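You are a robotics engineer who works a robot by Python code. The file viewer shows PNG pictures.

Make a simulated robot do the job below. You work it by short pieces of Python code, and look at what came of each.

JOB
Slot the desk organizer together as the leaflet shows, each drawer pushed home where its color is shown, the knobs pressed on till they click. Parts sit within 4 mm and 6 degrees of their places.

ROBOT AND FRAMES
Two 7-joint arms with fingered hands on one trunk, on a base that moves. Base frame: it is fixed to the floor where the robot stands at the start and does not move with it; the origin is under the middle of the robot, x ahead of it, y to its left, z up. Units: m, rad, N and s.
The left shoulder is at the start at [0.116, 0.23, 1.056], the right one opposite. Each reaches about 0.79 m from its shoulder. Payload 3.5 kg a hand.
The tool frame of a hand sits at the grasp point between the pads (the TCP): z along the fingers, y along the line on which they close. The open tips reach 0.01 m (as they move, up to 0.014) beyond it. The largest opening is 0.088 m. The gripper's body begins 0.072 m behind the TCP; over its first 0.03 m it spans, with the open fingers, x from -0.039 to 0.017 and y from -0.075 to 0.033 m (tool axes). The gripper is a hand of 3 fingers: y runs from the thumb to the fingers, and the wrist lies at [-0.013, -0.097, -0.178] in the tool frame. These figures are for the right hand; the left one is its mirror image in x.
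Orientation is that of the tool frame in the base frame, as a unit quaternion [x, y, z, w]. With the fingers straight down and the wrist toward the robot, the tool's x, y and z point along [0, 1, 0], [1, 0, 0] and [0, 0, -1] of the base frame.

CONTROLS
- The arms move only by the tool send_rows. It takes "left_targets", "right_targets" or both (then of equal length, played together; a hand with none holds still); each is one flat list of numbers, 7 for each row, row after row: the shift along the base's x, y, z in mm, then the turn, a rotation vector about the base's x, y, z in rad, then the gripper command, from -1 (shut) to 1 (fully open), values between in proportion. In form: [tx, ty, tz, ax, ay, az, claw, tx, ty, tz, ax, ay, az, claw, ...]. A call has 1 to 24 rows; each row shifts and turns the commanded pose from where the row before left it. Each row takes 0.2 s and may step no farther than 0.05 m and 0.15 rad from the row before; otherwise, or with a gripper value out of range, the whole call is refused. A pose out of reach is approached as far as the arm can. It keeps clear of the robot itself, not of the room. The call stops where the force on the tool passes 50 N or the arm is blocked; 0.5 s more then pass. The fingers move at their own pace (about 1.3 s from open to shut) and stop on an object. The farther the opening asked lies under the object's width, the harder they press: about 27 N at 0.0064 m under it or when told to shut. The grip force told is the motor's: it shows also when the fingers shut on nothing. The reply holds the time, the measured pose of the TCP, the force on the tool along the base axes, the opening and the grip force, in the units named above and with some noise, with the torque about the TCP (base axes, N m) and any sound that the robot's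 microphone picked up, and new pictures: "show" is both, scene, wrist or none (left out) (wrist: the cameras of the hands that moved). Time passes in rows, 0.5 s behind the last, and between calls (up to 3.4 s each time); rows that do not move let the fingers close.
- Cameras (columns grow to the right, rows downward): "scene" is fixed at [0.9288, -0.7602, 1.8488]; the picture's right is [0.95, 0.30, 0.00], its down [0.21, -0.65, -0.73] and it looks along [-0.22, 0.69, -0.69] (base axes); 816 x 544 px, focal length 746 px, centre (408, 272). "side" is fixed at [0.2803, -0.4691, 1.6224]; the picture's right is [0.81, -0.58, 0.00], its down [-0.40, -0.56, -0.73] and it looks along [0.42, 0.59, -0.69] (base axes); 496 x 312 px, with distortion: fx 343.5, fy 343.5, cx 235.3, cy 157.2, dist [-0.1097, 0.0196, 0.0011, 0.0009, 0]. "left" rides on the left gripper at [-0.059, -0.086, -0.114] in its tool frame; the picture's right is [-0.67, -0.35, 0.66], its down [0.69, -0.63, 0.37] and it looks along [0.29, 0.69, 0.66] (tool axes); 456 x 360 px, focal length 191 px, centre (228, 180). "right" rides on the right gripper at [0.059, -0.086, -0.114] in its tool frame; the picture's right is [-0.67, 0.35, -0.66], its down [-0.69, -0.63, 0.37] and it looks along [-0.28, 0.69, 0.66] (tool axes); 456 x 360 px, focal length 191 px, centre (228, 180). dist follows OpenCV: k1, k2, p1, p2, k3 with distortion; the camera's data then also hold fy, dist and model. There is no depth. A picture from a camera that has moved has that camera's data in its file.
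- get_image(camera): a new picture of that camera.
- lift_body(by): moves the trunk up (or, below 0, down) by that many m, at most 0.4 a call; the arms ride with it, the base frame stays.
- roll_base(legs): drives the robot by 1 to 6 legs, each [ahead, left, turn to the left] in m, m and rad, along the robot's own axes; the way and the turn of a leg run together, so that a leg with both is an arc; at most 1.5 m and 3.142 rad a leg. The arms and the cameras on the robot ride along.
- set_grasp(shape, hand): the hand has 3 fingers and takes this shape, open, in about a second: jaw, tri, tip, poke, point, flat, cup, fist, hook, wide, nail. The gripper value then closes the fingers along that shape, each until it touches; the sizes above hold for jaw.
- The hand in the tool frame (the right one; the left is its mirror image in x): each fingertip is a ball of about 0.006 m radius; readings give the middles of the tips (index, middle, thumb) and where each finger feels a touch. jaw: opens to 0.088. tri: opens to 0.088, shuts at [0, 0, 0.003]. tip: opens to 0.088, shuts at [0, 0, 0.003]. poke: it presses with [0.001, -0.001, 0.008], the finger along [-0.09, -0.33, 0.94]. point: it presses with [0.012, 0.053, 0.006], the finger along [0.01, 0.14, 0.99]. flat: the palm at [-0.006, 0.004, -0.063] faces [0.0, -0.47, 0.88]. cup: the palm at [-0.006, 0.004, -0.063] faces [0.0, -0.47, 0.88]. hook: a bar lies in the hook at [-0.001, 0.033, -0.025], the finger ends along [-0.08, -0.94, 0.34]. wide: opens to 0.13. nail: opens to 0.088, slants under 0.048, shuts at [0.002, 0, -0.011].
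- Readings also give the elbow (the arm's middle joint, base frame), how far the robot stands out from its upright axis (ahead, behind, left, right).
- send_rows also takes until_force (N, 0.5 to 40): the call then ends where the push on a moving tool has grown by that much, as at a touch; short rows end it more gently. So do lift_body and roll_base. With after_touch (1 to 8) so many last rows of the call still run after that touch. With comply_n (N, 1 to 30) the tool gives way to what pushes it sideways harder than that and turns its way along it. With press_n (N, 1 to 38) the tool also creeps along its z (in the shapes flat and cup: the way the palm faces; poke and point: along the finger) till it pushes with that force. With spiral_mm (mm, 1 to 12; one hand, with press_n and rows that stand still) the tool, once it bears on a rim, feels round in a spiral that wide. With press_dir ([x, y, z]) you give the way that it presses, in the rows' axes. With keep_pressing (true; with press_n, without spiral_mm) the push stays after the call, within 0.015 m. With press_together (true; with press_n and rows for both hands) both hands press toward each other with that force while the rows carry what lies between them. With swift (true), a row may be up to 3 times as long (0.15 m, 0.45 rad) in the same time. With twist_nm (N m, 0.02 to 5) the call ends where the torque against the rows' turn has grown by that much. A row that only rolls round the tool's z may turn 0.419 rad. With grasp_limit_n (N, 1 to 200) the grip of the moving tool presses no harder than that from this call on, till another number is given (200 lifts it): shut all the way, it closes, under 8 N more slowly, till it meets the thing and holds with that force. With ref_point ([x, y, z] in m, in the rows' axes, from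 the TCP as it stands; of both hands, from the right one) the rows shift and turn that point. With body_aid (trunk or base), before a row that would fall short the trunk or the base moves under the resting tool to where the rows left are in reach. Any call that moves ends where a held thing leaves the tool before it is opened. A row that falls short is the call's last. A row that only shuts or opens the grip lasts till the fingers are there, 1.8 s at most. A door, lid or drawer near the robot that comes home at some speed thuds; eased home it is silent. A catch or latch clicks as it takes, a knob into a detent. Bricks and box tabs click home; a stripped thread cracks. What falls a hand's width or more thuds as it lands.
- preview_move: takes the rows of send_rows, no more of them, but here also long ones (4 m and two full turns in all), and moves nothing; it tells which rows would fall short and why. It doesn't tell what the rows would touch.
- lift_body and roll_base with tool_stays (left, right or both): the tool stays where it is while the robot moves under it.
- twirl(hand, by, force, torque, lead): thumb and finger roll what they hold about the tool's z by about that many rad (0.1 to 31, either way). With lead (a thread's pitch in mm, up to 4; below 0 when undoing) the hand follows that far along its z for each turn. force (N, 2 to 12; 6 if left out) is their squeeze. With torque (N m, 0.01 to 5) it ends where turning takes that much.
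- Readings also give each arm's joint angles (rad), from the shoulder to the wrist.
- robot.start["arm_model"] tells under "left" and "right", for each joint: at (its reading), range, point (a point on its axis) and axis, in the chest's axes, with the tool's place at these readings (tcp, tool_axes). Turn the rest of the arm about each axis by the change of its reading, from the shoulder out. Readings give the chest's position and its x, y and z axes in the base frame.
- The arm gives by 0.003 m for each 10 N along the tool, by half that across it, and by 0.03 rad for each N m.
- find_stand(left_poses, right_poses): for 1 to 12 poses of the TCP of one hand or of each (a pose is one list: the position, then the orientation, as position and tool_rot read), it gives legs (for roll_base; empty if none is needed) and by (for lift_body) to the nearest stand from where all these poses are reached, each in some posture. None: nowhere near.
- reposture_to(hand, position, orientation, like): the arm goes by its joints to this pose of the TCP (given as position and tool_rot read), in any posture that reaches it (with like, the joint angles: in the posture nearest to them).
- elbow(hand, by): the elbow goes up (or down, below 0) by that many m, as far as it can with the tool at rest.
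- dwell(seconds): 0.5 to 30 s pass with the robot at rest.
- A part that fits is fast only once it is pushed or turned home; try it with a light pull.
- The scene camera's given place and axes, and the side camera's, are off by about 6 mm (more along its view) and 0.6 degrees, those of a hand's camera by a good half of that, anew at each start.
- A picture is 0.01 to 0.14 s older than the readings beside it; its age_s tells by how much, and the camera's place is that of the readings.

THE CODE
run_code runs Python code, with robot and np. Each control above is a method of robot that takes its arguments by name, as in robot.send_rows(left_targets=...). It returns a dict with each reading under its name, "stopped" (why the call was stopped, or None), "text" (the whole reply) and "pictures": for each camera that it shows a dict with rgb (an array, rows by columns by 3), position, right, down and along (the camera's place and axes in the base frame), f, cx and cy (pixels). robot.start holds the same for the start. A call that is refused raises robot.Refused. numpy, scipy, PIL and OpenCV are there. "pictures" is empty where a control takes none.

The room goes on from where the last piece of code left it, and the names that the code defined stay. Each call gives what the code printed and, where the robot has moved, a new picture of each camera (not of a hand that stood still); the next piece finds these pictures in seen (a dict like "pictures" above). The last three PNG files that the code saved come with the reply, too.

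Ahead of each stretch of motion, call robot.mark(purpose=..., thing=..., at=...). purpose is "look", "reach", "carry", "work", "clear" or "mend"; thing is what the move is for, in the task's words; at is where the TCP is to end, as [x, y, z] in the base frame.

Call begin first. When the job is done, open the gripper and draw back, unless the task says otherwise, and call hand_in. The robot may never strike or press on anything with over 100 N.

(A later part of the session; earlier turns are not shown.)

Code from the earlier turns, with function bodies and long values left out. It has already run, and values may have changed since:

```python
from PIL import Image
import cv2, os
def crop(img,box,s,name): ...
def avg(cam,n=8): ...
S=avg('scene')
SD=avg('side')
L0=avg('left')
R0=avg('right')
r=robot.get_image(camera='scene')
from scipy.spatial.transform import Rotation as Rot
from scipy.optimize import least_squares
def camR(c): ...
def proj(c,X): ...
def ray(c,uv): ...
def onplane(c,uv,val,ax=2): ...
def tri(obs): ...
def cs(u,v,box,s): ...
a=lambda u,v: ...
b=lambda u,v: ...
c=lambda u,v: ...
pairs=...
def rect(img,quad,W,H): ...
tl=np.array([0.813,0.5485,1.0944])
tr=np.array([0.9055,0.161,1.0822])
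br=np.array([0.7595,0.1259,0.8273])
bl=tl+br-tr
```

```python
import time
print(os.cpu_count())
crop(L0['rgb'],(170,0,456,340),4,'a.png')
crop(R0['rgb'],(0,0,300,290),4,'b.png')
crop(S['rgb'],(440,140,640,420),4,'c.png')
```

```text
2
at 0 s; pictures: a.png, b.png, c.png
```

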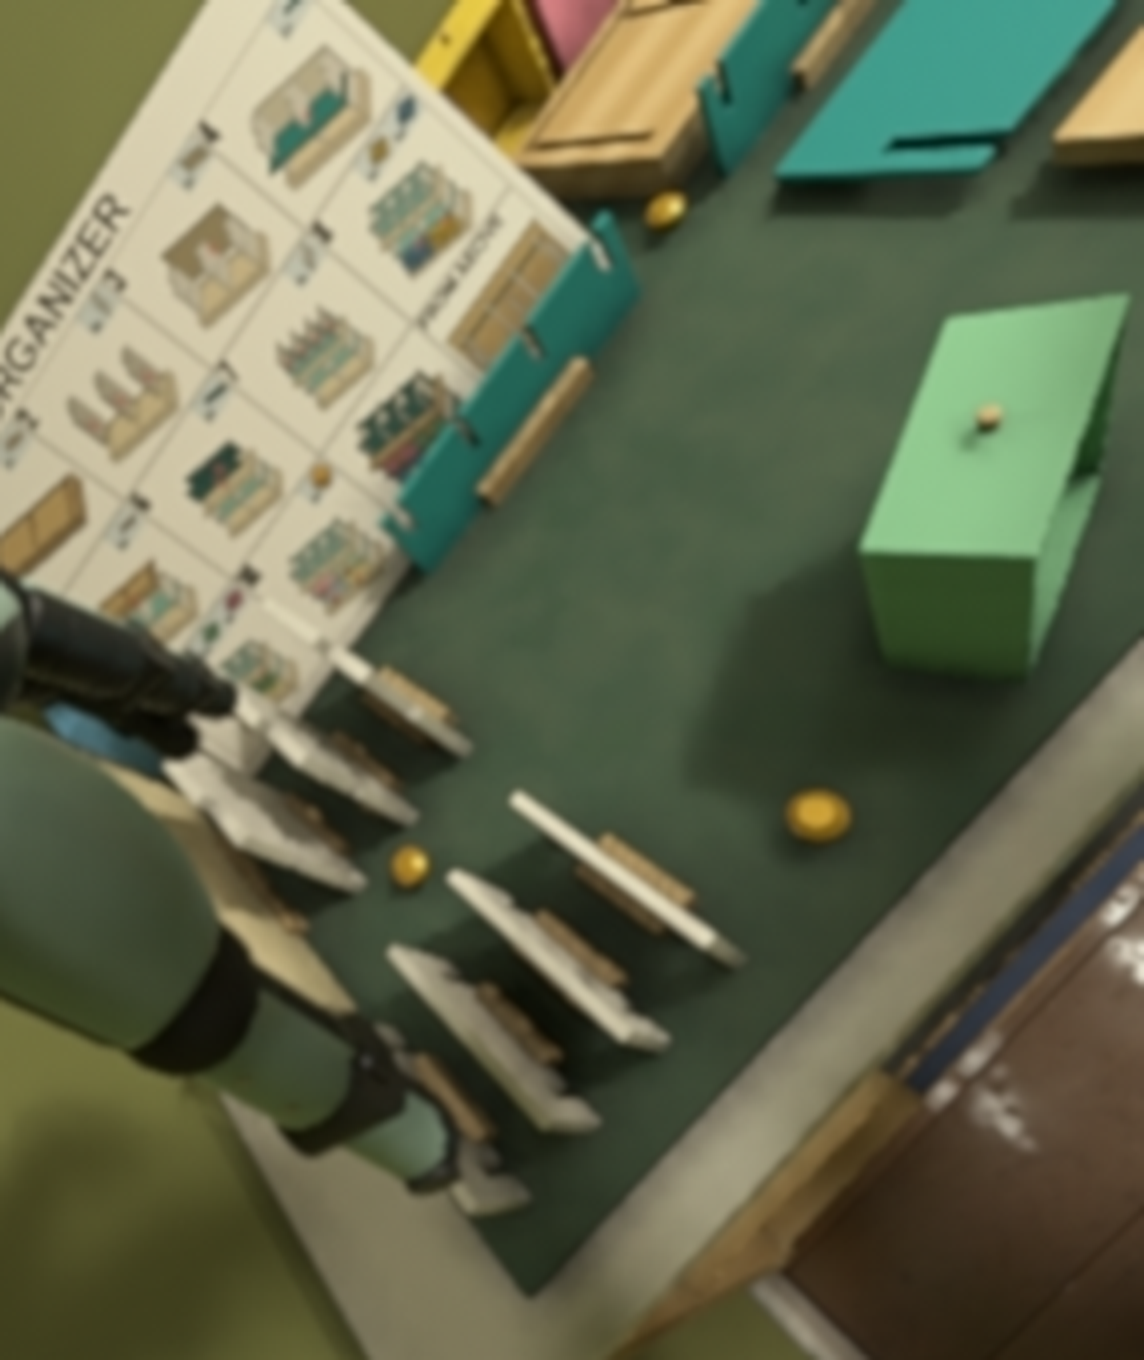

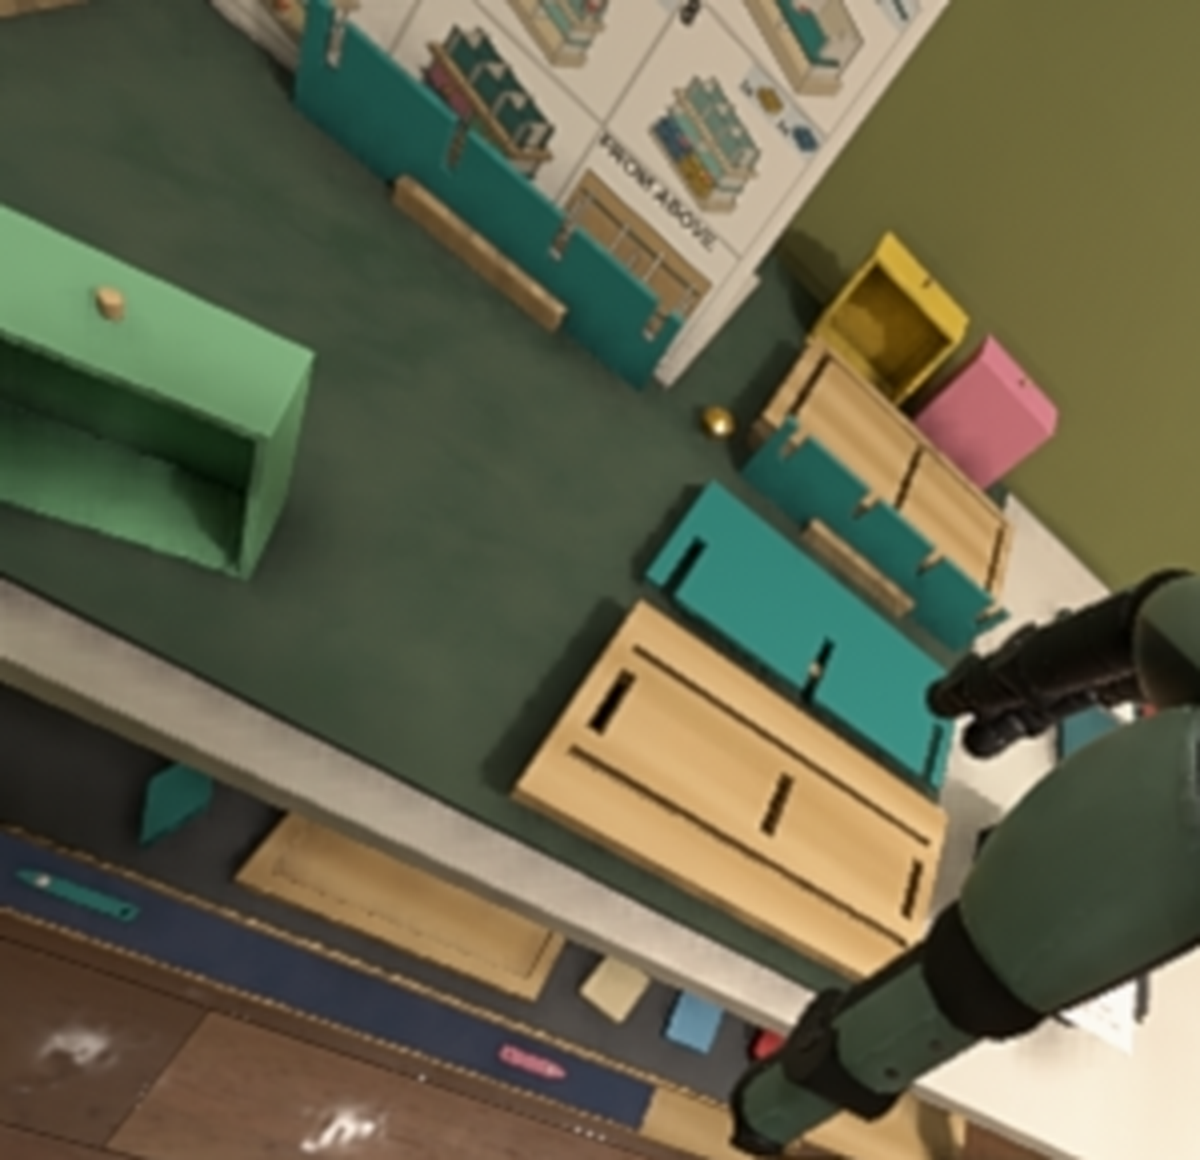

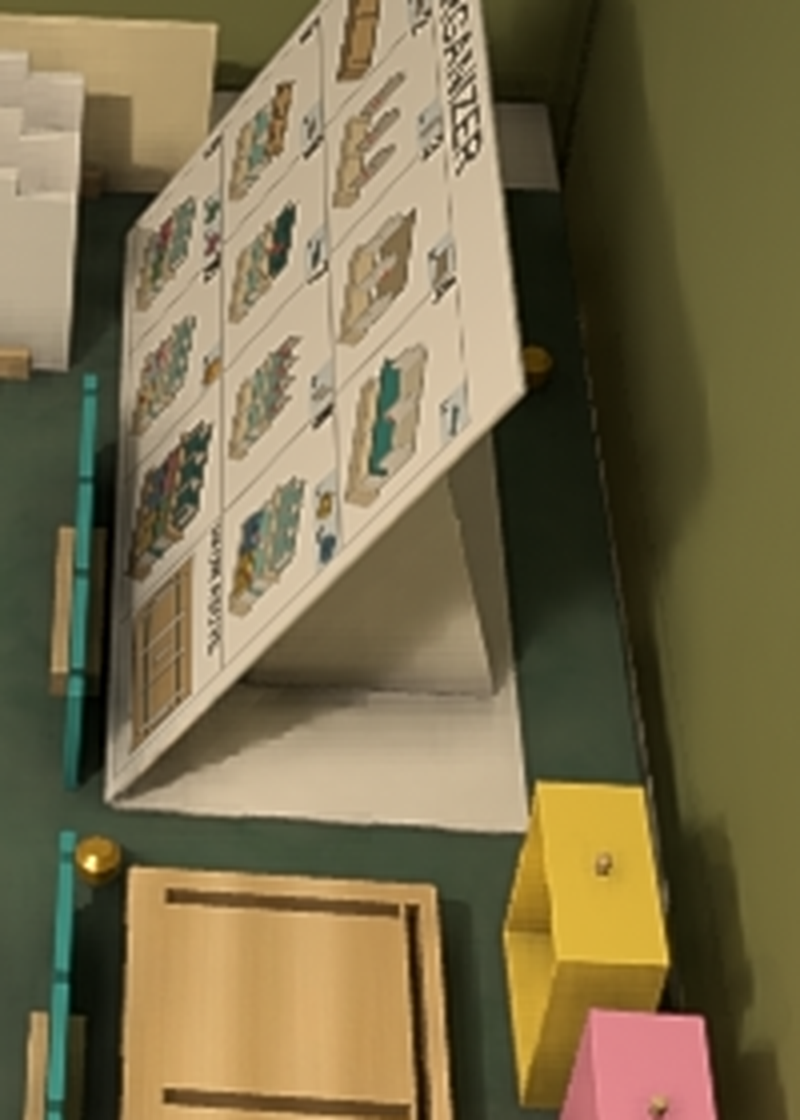

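```python
l=lambda u,v:cs(u,v,(170,0),4); r_=lambda u,v:cs(u,v,(0,0),4)
OBS={k:{'S':p,'D':q} for k,(p,q) in pairs.items()}
def add(k,**kw): OBS.setdefault(k,{}).update(kw)
add('top FL(+y,-x)',R=r_(515,793)); add('top +y+x',R=r_(641,601),L=l(1056,136)); add('top -y+x',R=r_(948,818))
add('shelf +y+x',R=r_(714,483),L=l(779,177)); add('shelf +y-x',R=r_(645,574),L=l(997,150),S=b(440,119),D=c(545,562))
add('shelf -y-x',S=b(372,526),D=c(806,761))
add('g-y+x',R=r_(314,353),L=l(946,320),S=a(210,664)); add('g-y-x',R=r_(262,440),L=l(1130,296),S=a(92,683))
add('g+y+x',L=l(862,549),S=a(172,506),D=c(218,405)); add('g+y-x',L=l(1037,555),S=a(61,523)); add('gpeg',R=r_(110,297),L=l(988,414),S=a(130,579))
add('knob1',R=r_(716,422),L=l(665,210)); add('knob2',L=l(410,866))
add('y+y+x',R=r_(891,232),S=b(1227,57),D=c(861,237)); add('y-y+x',R=r_(969,318),S=b(1250,212),D=c(956,284)); add('y+y-x',S=b(1135,55),D=c(828,263),R=r_(875,262)); add('y-y-x',S=b(1152,210),D=c(925,314),R=r_(957,343))
add('p+y+x',R=r_(991,337),S=b(1281,259),D=c(991,295)); add('p-y+x',R=r_(1057,415),S=b(1302,438),D=c(1091,348)); add('p+y-x',S=b(1183,255),D=c(960,321)); add('p-y-x',S=b(1196,434),D=c(1062,377))
add('leaf br',R=r_(668,386)); add('mat -y+x',R=r_(1008,492)); add('base +y+x',R=r_(816,340),L=l(520,165)); add('base -y+x',R=r_(1014,530)); add('base +y-x',L=l(660,163))
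add('base -y-x',S=b(764,555))
add('mat +y-x',L=l(532,1297),S=a(171,229)); add('leaf tl',L=(140,132))
add('back top-x',S=a(476,57))
groups=[['top FL(+y,-x)','top +y+x','top -y+x','top -y-x'],['base +y-x','base +y+x','base -y+x','base -y-x'],['shelf +y+x','shelf -y+x','shelf +y-x','shelf -y-x'],
 ['g-y+x','g-y-x','g+y+x','g+y-x','y+y+x','y-y+x','y+y-x','y-y-x','p+y+x','p-y+x','p+y-x','p-y-x'],['gpeg','ypeg','ppeg'],['knob1','knob2'],['mat -y+x','mat -y-x','mat +y-x'],['leaf tl','leaf tr'],['back top-x','back top+x']]
C0={'S':S,'D':SD,'L':L0,'R':R0}
def pert(cam,d):
    q=dict(cam); Rm=Rot.from_rotvec(d[3:]).as_matrix(); R0_=camR(cam)
    U,_,Vt=np.linalg.svd(R0_); R0_=U@Vt
    Rn=Rm@R0_   # rotation in camera frame
    q['right'],q['down'],q['along']=Rn; q['position']=np.array(cam['position'])+R0_.T@d[:3]; return q
names=list(OBS); X0=[]
for k in names:
    o=[(C0[n],uv) for n,uv in OBS[k].items()]
    X0.append(tri(o)[0] if len(o)>1 else onplane(o[0][0],o[0][1],0.85 if 'base' in k else 0.95))
X0=np.array(X0)
sig={'S':(.004,.007),'D':(.004,.007),'L':(.0025,.004),'R':(.0025,.004)}
def res(p,verbose=False):
    cams={n:pert(C0[n],p[6*i:6*i+6]) for i,n in enumerate('SDLR')}; X=p[24:].reshape(-1,3); out=[]
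    for i,k in enumerate(names):
        for n,uv in OBS[k].items():
            e=proj(cams[n],X[i])[0]-uv; out+=list(e/0.5)
            if verbose and abs(e).max()>0.9: print(k,n,e)
    for g in groups:
        z=np.array([X[names.index(k),2] for k in g]); out+=list((z-z.mean())/0.0003)
    for i,n in enumerate('SDLR'):
        out+=list(p[6*i:6*i+3]/sig[n][0])+list(p[6*i+3:6*i+6]/sig[n][1])
    return np.array(out)
sol=least_squares(res,np.r_[np.zeros(24),X0.ravel()],loss='soft_l1',x_scale=0.01)
res(sol.x,True); print(sol.x[:24].reshape(4,6)); 
CB={n:pert(C0[n],sol.x[6*i:6*i+6]) for i,n in enumerate('SDLR')}
PX=dict(zip(names,sol.x[24:].reshape(-1,3)))
d=PX['mat +y-x']-PX['mat -y-x']; TH=np.arctan2(-d[0],d[1]); print('theta',np.degrees(TH))
Rz=lambda t:Rot.from_rotvec([0,0,t]).as_matrix()
for k in names: print(k,PX[k],Rz(-TH)@PX[k])
```

```text
top -y+x D [ 0.0778 -1.6099]
top -y-x D [0.6436 1.1136]
base +y-x L [ 0.1358 -0.9572]
base +y+x S [-0.2562  1.1919]
base +y+x L [-2.7414  0.241 ]
shelf +y+x L [-0.2873 -2.0366]
shelf -y+x D [-0.6752 -1.4458]
shelf +y-x R [1.0159 1.3071]
shelf +y-x L [-1.6146  1.8662]
shelf +y-x S [-0.9679 -0.0464]
y+y-x R [ 0.573  -1.8583]
[[-0.004   0.0001  0.0023  0.0057 -0.0089 -0.0161]
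 [ 0.0017 -0.0007 -0.0075  0.0016  0.0015  0.0043]
 [-0.0006 -0.0005  0.0052  0.002   0.0032 -0.0002]
 [-0.0002  0.0003 -0.0009 -0.0055 -0.0013  0.004 ]]
theta 11.796310692824175
top FL(+y,-x) [0.47   0.0112 0.8336] [ 0.4624 -0.0851  0.8336]
top +y+x [0.5956 0.0372 0.8337] [ 0.5906 -0.0853  0.8337]
top -y+x [ 0.6447 -0.1974  0.8337] [ 0.5907 -0.325   0.8337]
top -y-x [ 0.5195 -0.2231  0.8337] [ 0.4629 -0.3245  0.8337]
base +y-x [0.7877 0.0789 0.8379] [ 0.7872 -0.0838  0.8379]
base +y+x [0.9174 0.1026 0.838 ] [ 0.919  -0.0871  0.838 ]
base -y+x [ 0.9661 -0.1306  0.838 ] [ 0.919  -0.3254  0.838 ]
shelf +y+x [0.7165 0.0648 0.8267] [ 0.7146 -0.0831  0.8267]
shelf -y+x [ 0.7627 -0.167   0.8269] [ 0.7125 -0.3194  0.8269]
knob1 [0.7697 0.0957 0.8184] [ 0.773  -0.0637  0.8184]
knob2 [0.5375 0.4796 0.8184] [0.6242 0.3596 0.8184]
ypeg [0.9806 0.0722 0.9142] [ 0.9746 -0.1298  0.9142]
ppeg [ 1.0143 -0.0417  0.9142] [ 0.9843 -0.2482  0.9142]
back top+x [0.7102 0.6016 0.9225] [0.8182 0.4437 0.9225]
mat -y+x [ 1.0685 -0.12    0.8047] [ 1.0214 -0.3359  0.8047]
mat -y-x [ 0.5121 -0.2355  0.8047] [ 0.4531 -0.3352  0.8047]
leaf br [0.766  0.1335 0.8117] [ 0.7771 -0.0259  0.8117]
leaf tr [0.9144 0.1652 1.0727] [ 0.9289 -0.0252  1.0727]
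leaf tl [0.8265 0.5765 1.0728] [0.9269 0.3954 1.0728]
up1 bl [0.5745 0.4125 0.8043] [0.6467 0.2863 0.8043]
up1 tl [0.5748 0.4126 0.9207] [0.647  0.2864 0.9207]
shelf +y-x [0.6176 0.0443 0.827 ] [ 0.6136 -0.0829  0.827 ]
shelf -y-x [ 0.6642 -0.1863  0.8269] [ 0.6121 -0.3182  0.8269]
g-y+x [0.5155 0.1717 0.9069] [0.5397 0.0627 0.9069]
g-y-x [0.4762 0.1506 0.9069] [0.4969 0.0501 0.9069]
g+y+x [0.4685 0.2529 0.9068] [0.5103 0.1517 0.9068]
g+y-x [0.431  0.2315 0.9068] [0.4692 0.1385 0.9068]
gpeg [0.4735 0.2013 0.9142] [0.5046 0.1003 0.9142]
y+y+x [0.9923 0.1232 0.9069] [ 0.9966 -0.0822  0.9069]
y-y+x [1.0123 0.0327 0.9069] [ 0.9976 -0.1749  0.9069]
y+y-x [0.9492 0.1128 0.9068] [ 0.9522 -0.0836  0.9068]
y-y-x [0.969  0.0223 0.9068] [ 0.9531 -0.1763  0.9068]
p+y+x [1.0278 0.0091 0.9069] [ 1.008  -0.2012  0.9069]
p-y+x [ 1.0447 -0.0819  0.9069] [ 1.0059 -0.2938  0.9069]
p+y-x [0.9855 0.0001 0.9068] [ 0.9648 -0.2013  0.9068]
p-y-x [ 1.0019 -0.0916  0.9068] [ 0.962  -0.2945  0.9068]
base -y-x [ 0.835  -0.1578  0.8379] [ 0.7851 -0.3252  0.8379]
mat +y-x [0.3485 0.5476 0.8047] [0.4531 0.4648 0.8047]
back top-x [0.4975 0.5585 0.9225] [0.6011 0.445  0.9225]
at 0 s; pictures: none, as the robot has not moved
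```

```python
from PIL import ImageDraw
RT=Rz(TH)
def T2B(p): return np.array(p,float)@RT.T
def B2T(p): return np.array(p,float)@RT
def ortho(cam,o,ex,ey,xr,yr,s,grid=0.01,name=None,lab=0.02):
    # plane through o (table frame), picture right=ex, picture up=ey ; s px per m
    W=int((xr[1]-xr[0])*s); H=int((yr[1]-yr[0])*s)
    xs=xr[0]+(np.arange(W)+.5)/s; ys=yr[1]-(np.arange(H)+.5)/s
    XX,YY=np.meshgrid(xs,ys); Pp=np.array(o)+XX[...,None]*np.array(ex)+YY[...,None]*np.array(ey)
    uv=proj(cam,T2B(Pp.reshape(-1,3))).reshape(H,W,2).astype(np.float32)-.5
    im=Image.fromarray(cv2.remap(cam['rgb'],uv[...,0],uv[...,1],cv2.INTER_CUBIC)); dr=ImageDraw.Draw(im)
    if grid:
        for x in np.arange(np.ceil(xr[0]/grid)*grid,xr[1],grid):
            px=(x-xr[0])*s
            for y in np.arange(np.ceil(yr[0]/grid)*grid,yr[1],grid):
                py=(yr[1]-y)*s; dr.ellipse([px-1,py-1,px+1,py+1],fill=(255,0,0))
            if abs(x/lab-round(x/lab))<1e-3: dr.text((px-10,2),'%.2f'%x,fill=(255,255,255))
        for y in np.arange(np.ceil(yr[0]/lab)*lab,yr[1],lab): dr.text((2,(yr[1]-y)*s-5),'%.2f'%y,fill=(255,255,255))
    if name: im.save(name)
    return im
ortho(CB['S'],(0,0,.838),(1,0,0),(0,1,0),(.74,.94),(-.345,-.055),4000,name='a.png')
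ortho(CB['S'],(0,0,.8337),(1,0,0),(0,1,0),(.44,.73),(-.345,-.065),4000,name='b.png')
ortho(CB['S'],(0,.2863,0),(1,0,0),(0,0,1),(.45,.78),(.79,.96),4000,name='c.png')
```

```text
at 0 s; pictures: a.png, b.png, c.png
```

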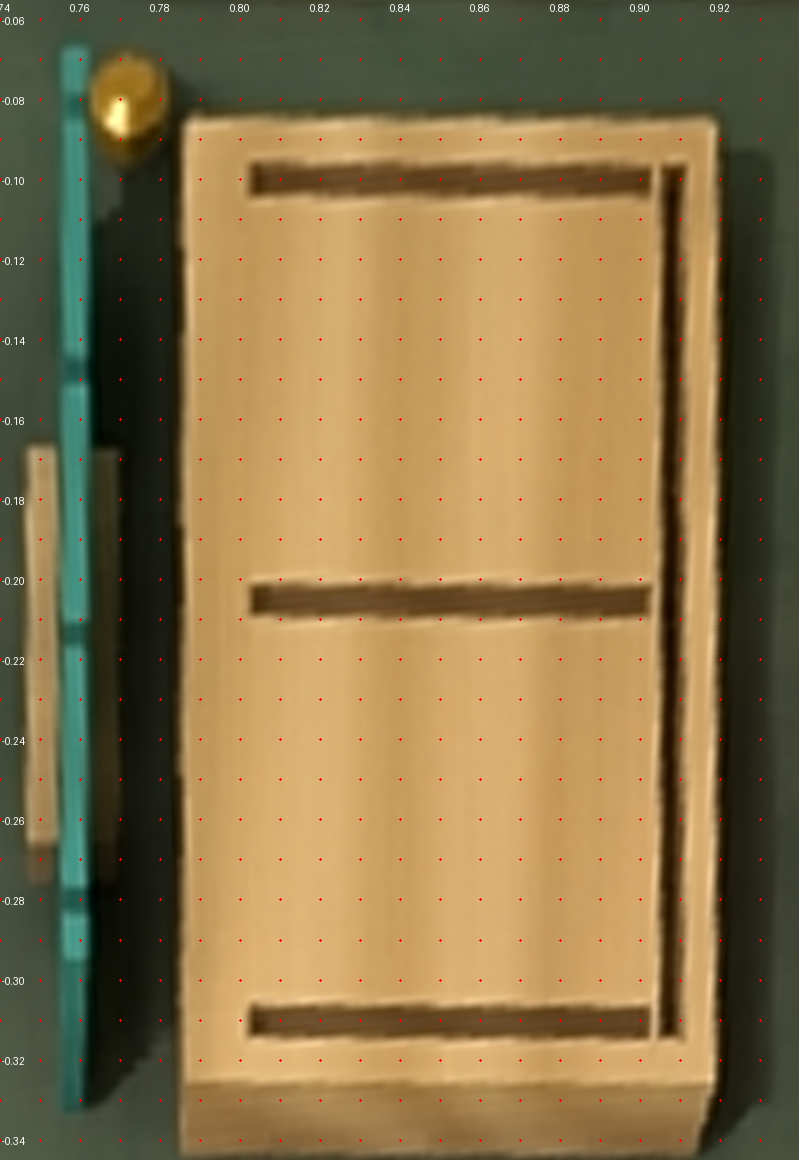

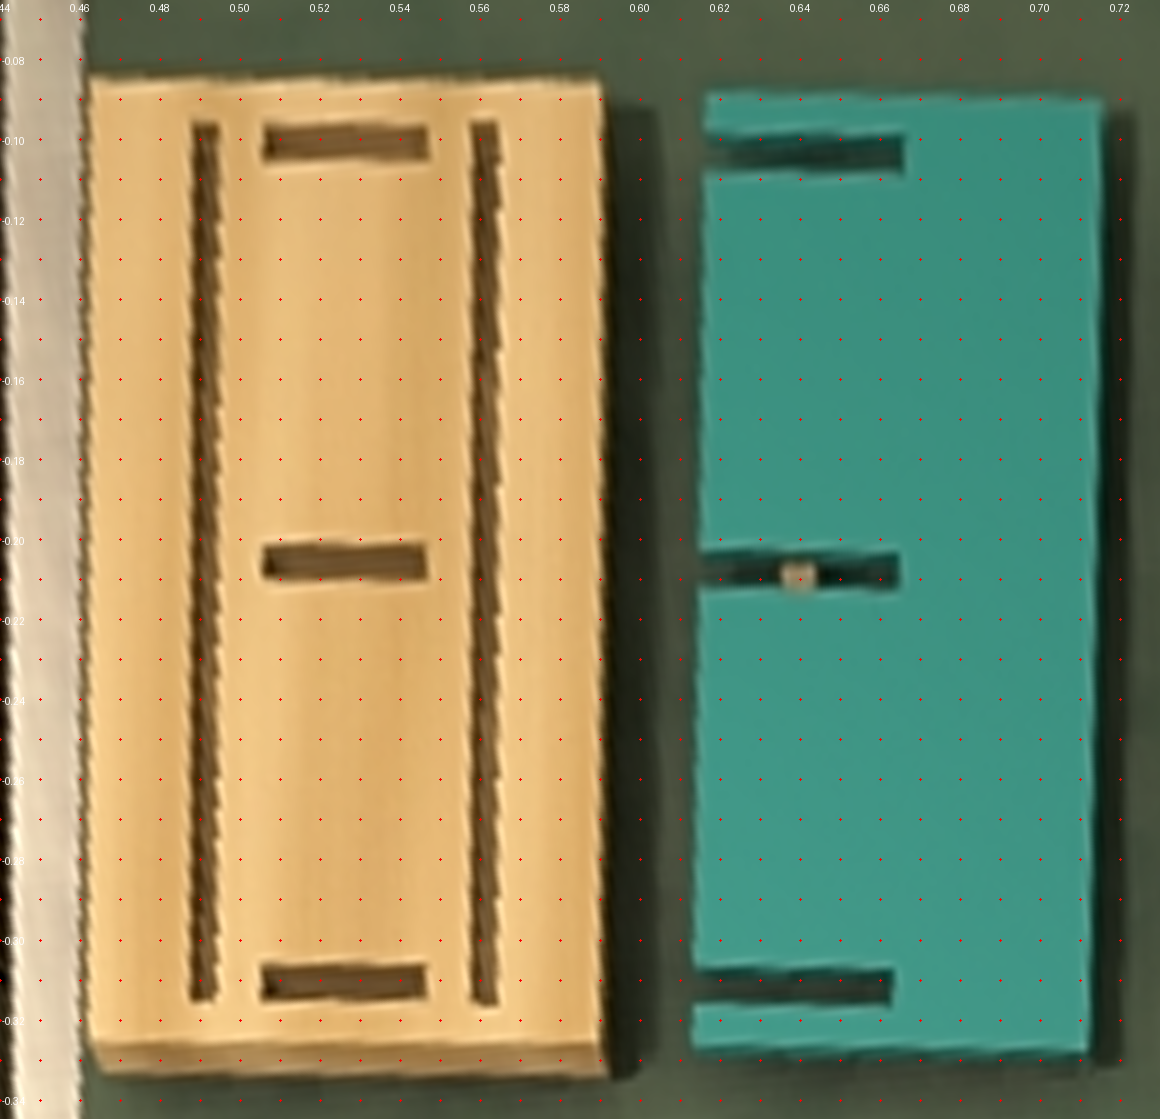

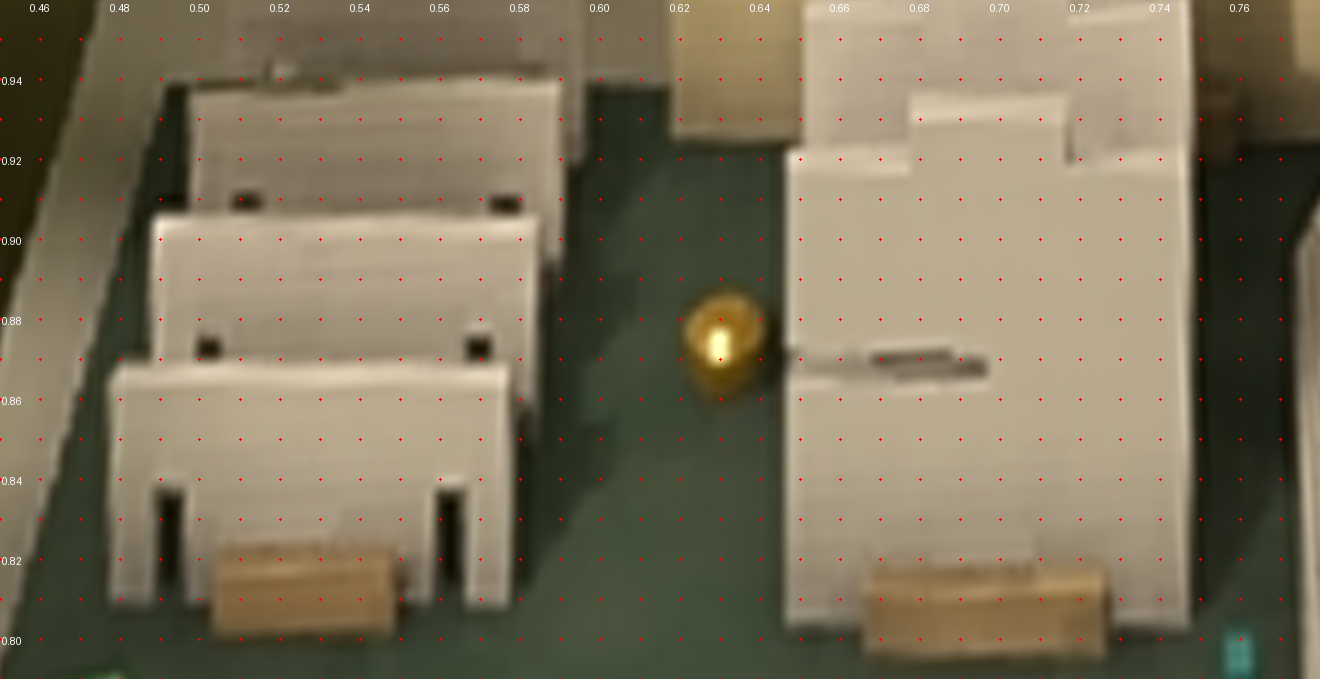

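```python
crop(S['rgb'],(90,120,280,300),6,'a.png')
crop(S['rgb'],(220,0,380,130),7,'b.png')
print('knob3',B2T(onplane(CB['L'],l(818,815),0.8184)))
print('knob4',B2T(onplane(CB['S'],cs(537,367,(440,140),4),0.8184)))
print('cam S',B2T(CB['S']['position']),'cam D',B2T(CB['D']['position']))
for nm,uv in (('table far-left corner',cs(553,103,(440,140),4)),('mat far-left',cs(558,190,(440,140),4)),('table near-left',a(140,132)),('leaf foot',cs(527,830,(440,140),4)),('table front',(262,420)),('table back',(632,530))):
    print(nm,B2T(onplane(CB['S'],uv,0.804)))
print('blue',B2T(onplane(CB['D'],cs(155,357,(150,35),7),0.9069)),B2T(onplane(CB['D'],cs(195,342,(150,35),7),0.9069)),B2T(onplane(CB['L'],l(50,710),0.9069)),B2T(onplane(CB['L'],l(150,765),0.9069)))
ortho(CB['S'],(0,0,.805),(1,0,0),(0,1,0),(.35,1.1),(-.45,.7),1100,grid=0.05,lab=0.1,name='c.png')
```

```text
knob3 [0.4896 0.2241 0.8184]
knob4 [0.9944 0.291  0.8184]
cam S [ 0.7496 -0.9329  1.8472] cam D [ 0.176  -0.521   1.6281]
table far-left corner [1.0259 0.5519 0.804 ]
mat far-left [1.0219 0.4663 0.804 ]
table near-left [0.4259 0.5451 0.804 ]
leaf foot [ 0.9682 -0.0202  0.804 ]
table front [ 0.4383 -0.2219  0.804 ]
table back [ 1.0306 -0.3712  0.804 ]
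blue [0.8673 0.4578 0.9069] [0.893  0.4533 0.9069] [0.9036 0.4528 0.9069] [0.7619 0.4138 0.9069]
at 0 s; pictures: a.png, b.png, c.png
```

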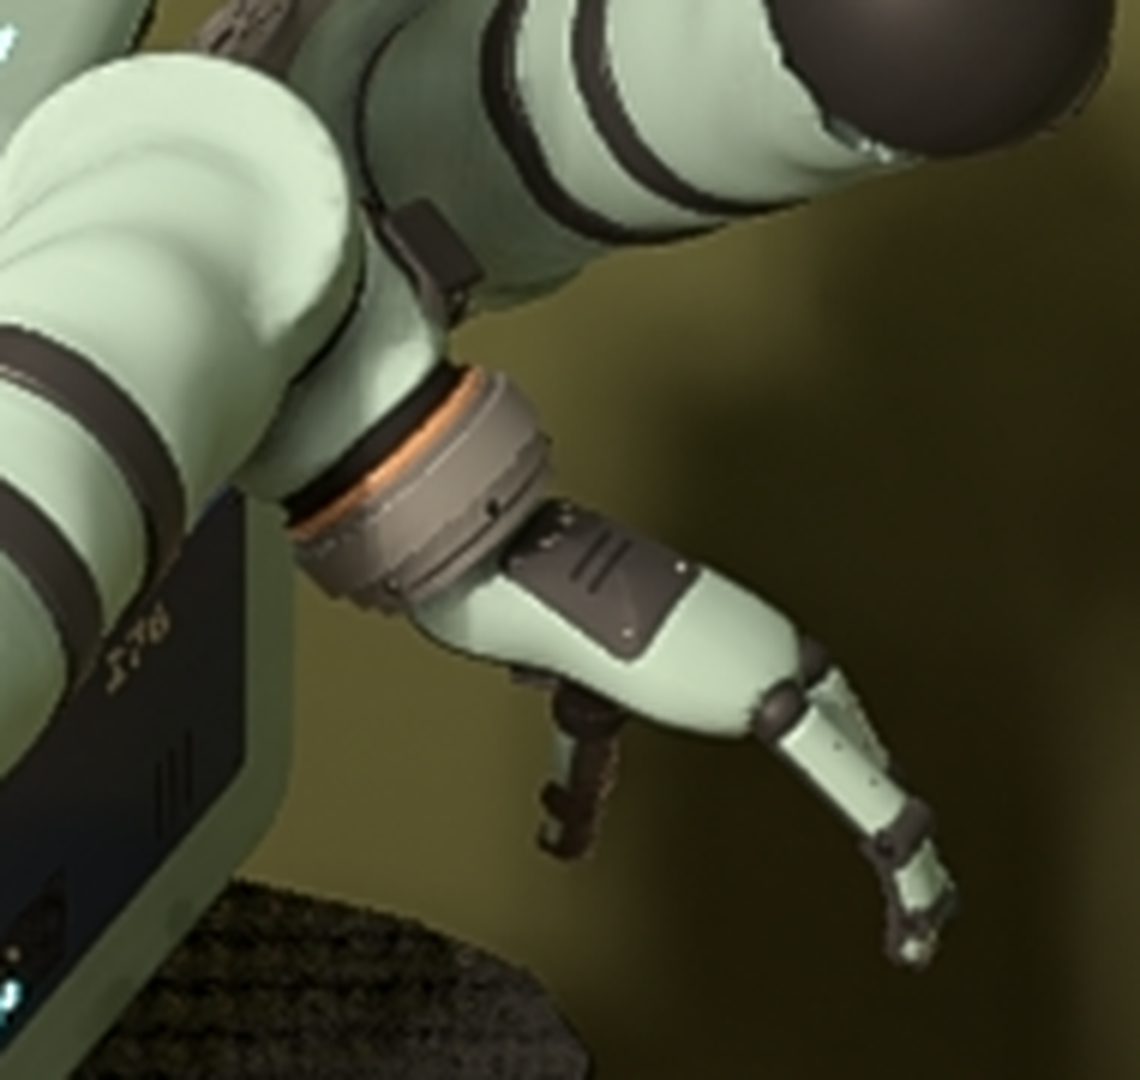

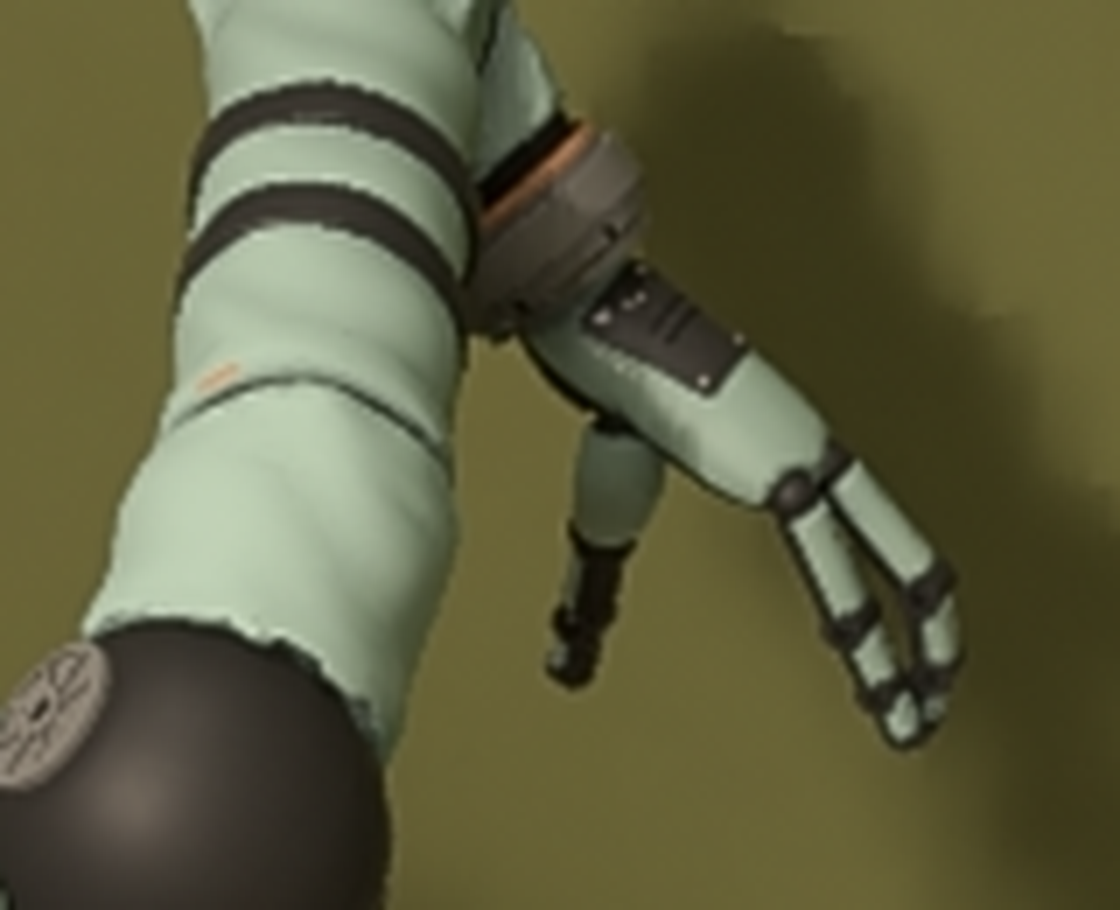

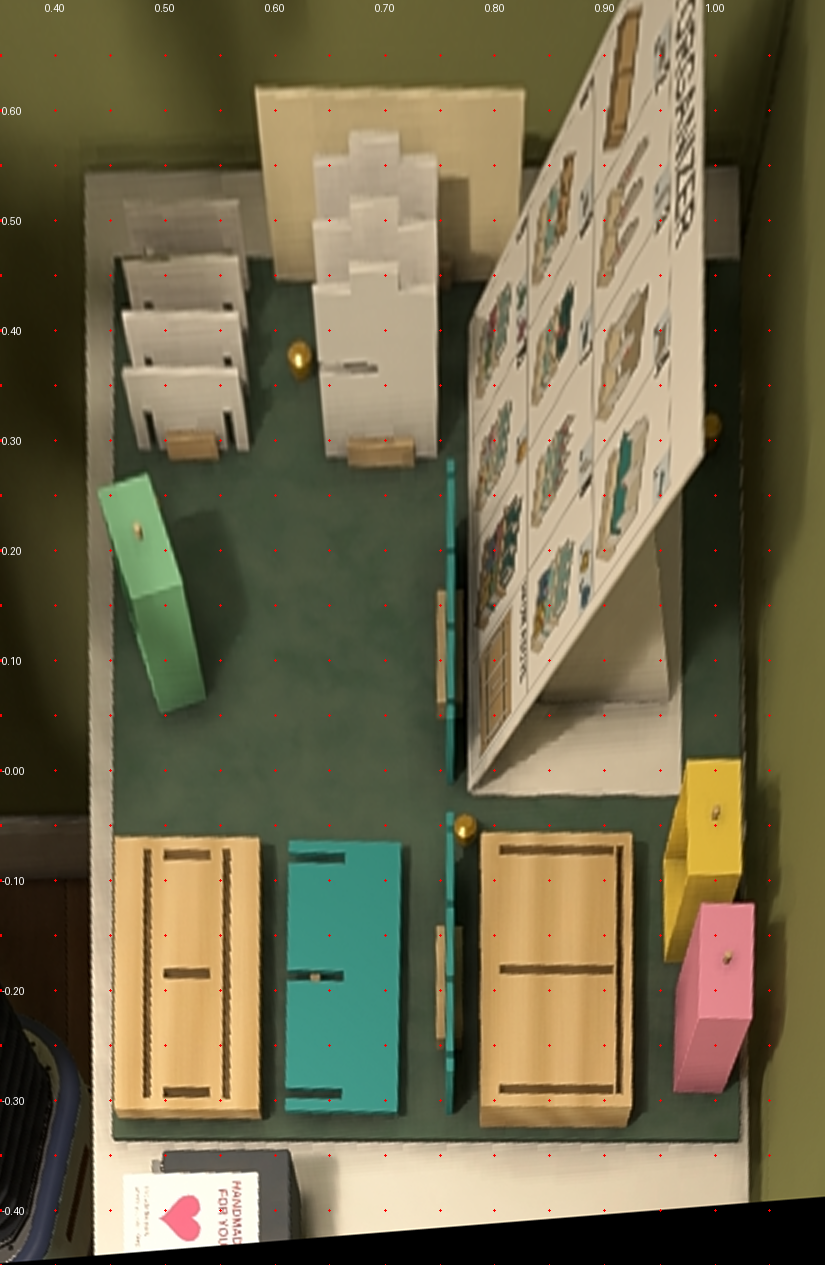

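```python
crop(S['rgb'],(0,250,320,544),3.6,'a.png')
for nm,uv,z in (('skirt bottom',(230,361),0),('skirt bottom',(272,364),0),('skirt bottom',(195,358),0)):
    print(nm,B2T(onplane(CB['S'],uv,z)))
# wall corner line
for uv in ((584,165),(597,100),(617,0)):
    o=B2T(CB['S']['position']); d=B2T(ray(CB['S'],uv))
    print([ (v,(o+d*(v-o[1])/d[1]).round(3)) for v in (0.56,0.58,0.6)])
for uv in ((632,260),(560,250)):
    pass
# wall/mat junction in side camera
for uv in (c(760,240),c(1150,470)): print(B2T(onplane(CB['D'],uv,0.804)))
print(robot.start['text'])
r=robot.find_stand(left_poses=[list(T2B([0.853,-0.31,0.95]))+list(Rot.from_matrix(RT@np.array([[1,0,0],[0,-1,0],[0,0,-1]]).T).as_quat())])
print(r)
```

```text
skirt bottom [0.0456 0.5407 0.    ]
skirt bottom [0.1822 0.5391 0.    ]
skirt bottom [-0.0697  0.544  -0.    ]
[(0.56, array([1.041, 0.56 , 0.801])), (0.58, array([1.044, 0.58 , 0.787])), (0.6, array([1.048, 0.6  , 0.773]))]
[(0.56, array([1.042, 0.56 , 0.977])), (0.58, array([1.046, 0.58 , 0.965])), (0.6, array([1.05 , 0.6  , 0.954]))]
[(0.56, array([1.043, 0.56 , 1.205])), (0.58, array([1.047, 0.58 , 1.196])), (0.6, array([1.051, 0.6  , 1.188]))]
[1.044  0.0474 0.804 ]
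[ 1.0265 -0.3662  0.804 ]
time_s: 0.0
left_position: [0.4042, 0.4211, 1.0944]
left_tool_rot: [0.707, 0.707, -0.001, -0.002]
left_ft_force: [0.2, -1.2, -0.2]
left_ft_torque: [-0.01, 0.02, 0.02]
left_grip_width: 0.0877
left_gripper_force: 0.0
left_shape: jaw
left_fingertips: [[-0.0051, 0.0492, 0.0017], [0.0086, 0.0501, 0.0027], [-0.0005, -0.0501, 0.0011]]
left_joint angles: [2.382, 0.204, 1.412, 2.059, -0.595, -2.499, -0.738]
left_elbow: [0.3712, 0.1637, 1.2005]
right_position: [0.4014, -0.0483, 1.0732]
right_tool_rot: [0.708, 0.707, 0.0, 0.0]
right_ft_force: [0.4, -0.7, 0.9]
right_ft_torque: [0.02, -0.01, 0.01]
right_grip_width: 0.0874
right_gripper_force: 0.0
right_shape: jaw
right_fingertips: [[0.005, 0.0494, 0.0014], [-0.0087, 0.0498, 0.0022], [0.0002, -0.0497, 0.001]]
right_joint angles: [2.468, 1.044, -1.285, 2.199, -2.091, 1.979, -2.084]
right_elbow: [0.321, -0.3494, 1.2474]
trunk travel left (down, up): [-0.125, 0.33]
robot x, y, heading: [0.0023, -0.002, -0.001]
stands out: [0.468, 0.238, 0.492, 0.406]
chest position: [0.0596, -0.0001, 1.0381]
chest axes: [[0.9585, -0.0001, -0.2852], [0.0, 1.0, -0.0002], [0.2852, 0.0002, 0.9585]]
{'stopped': None, 'text': 'legs: [[0.15, 0.0, 0.0], [0.0, 0.0, -1.047]]\nby: 0.0', 'legs': [[0.15, 0.0, 0.0], [0.0, 0.0, -1.047]], 'by': 0.0, 'pictures': {}}
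at 0 s; pictures: scene, side, a.png
```

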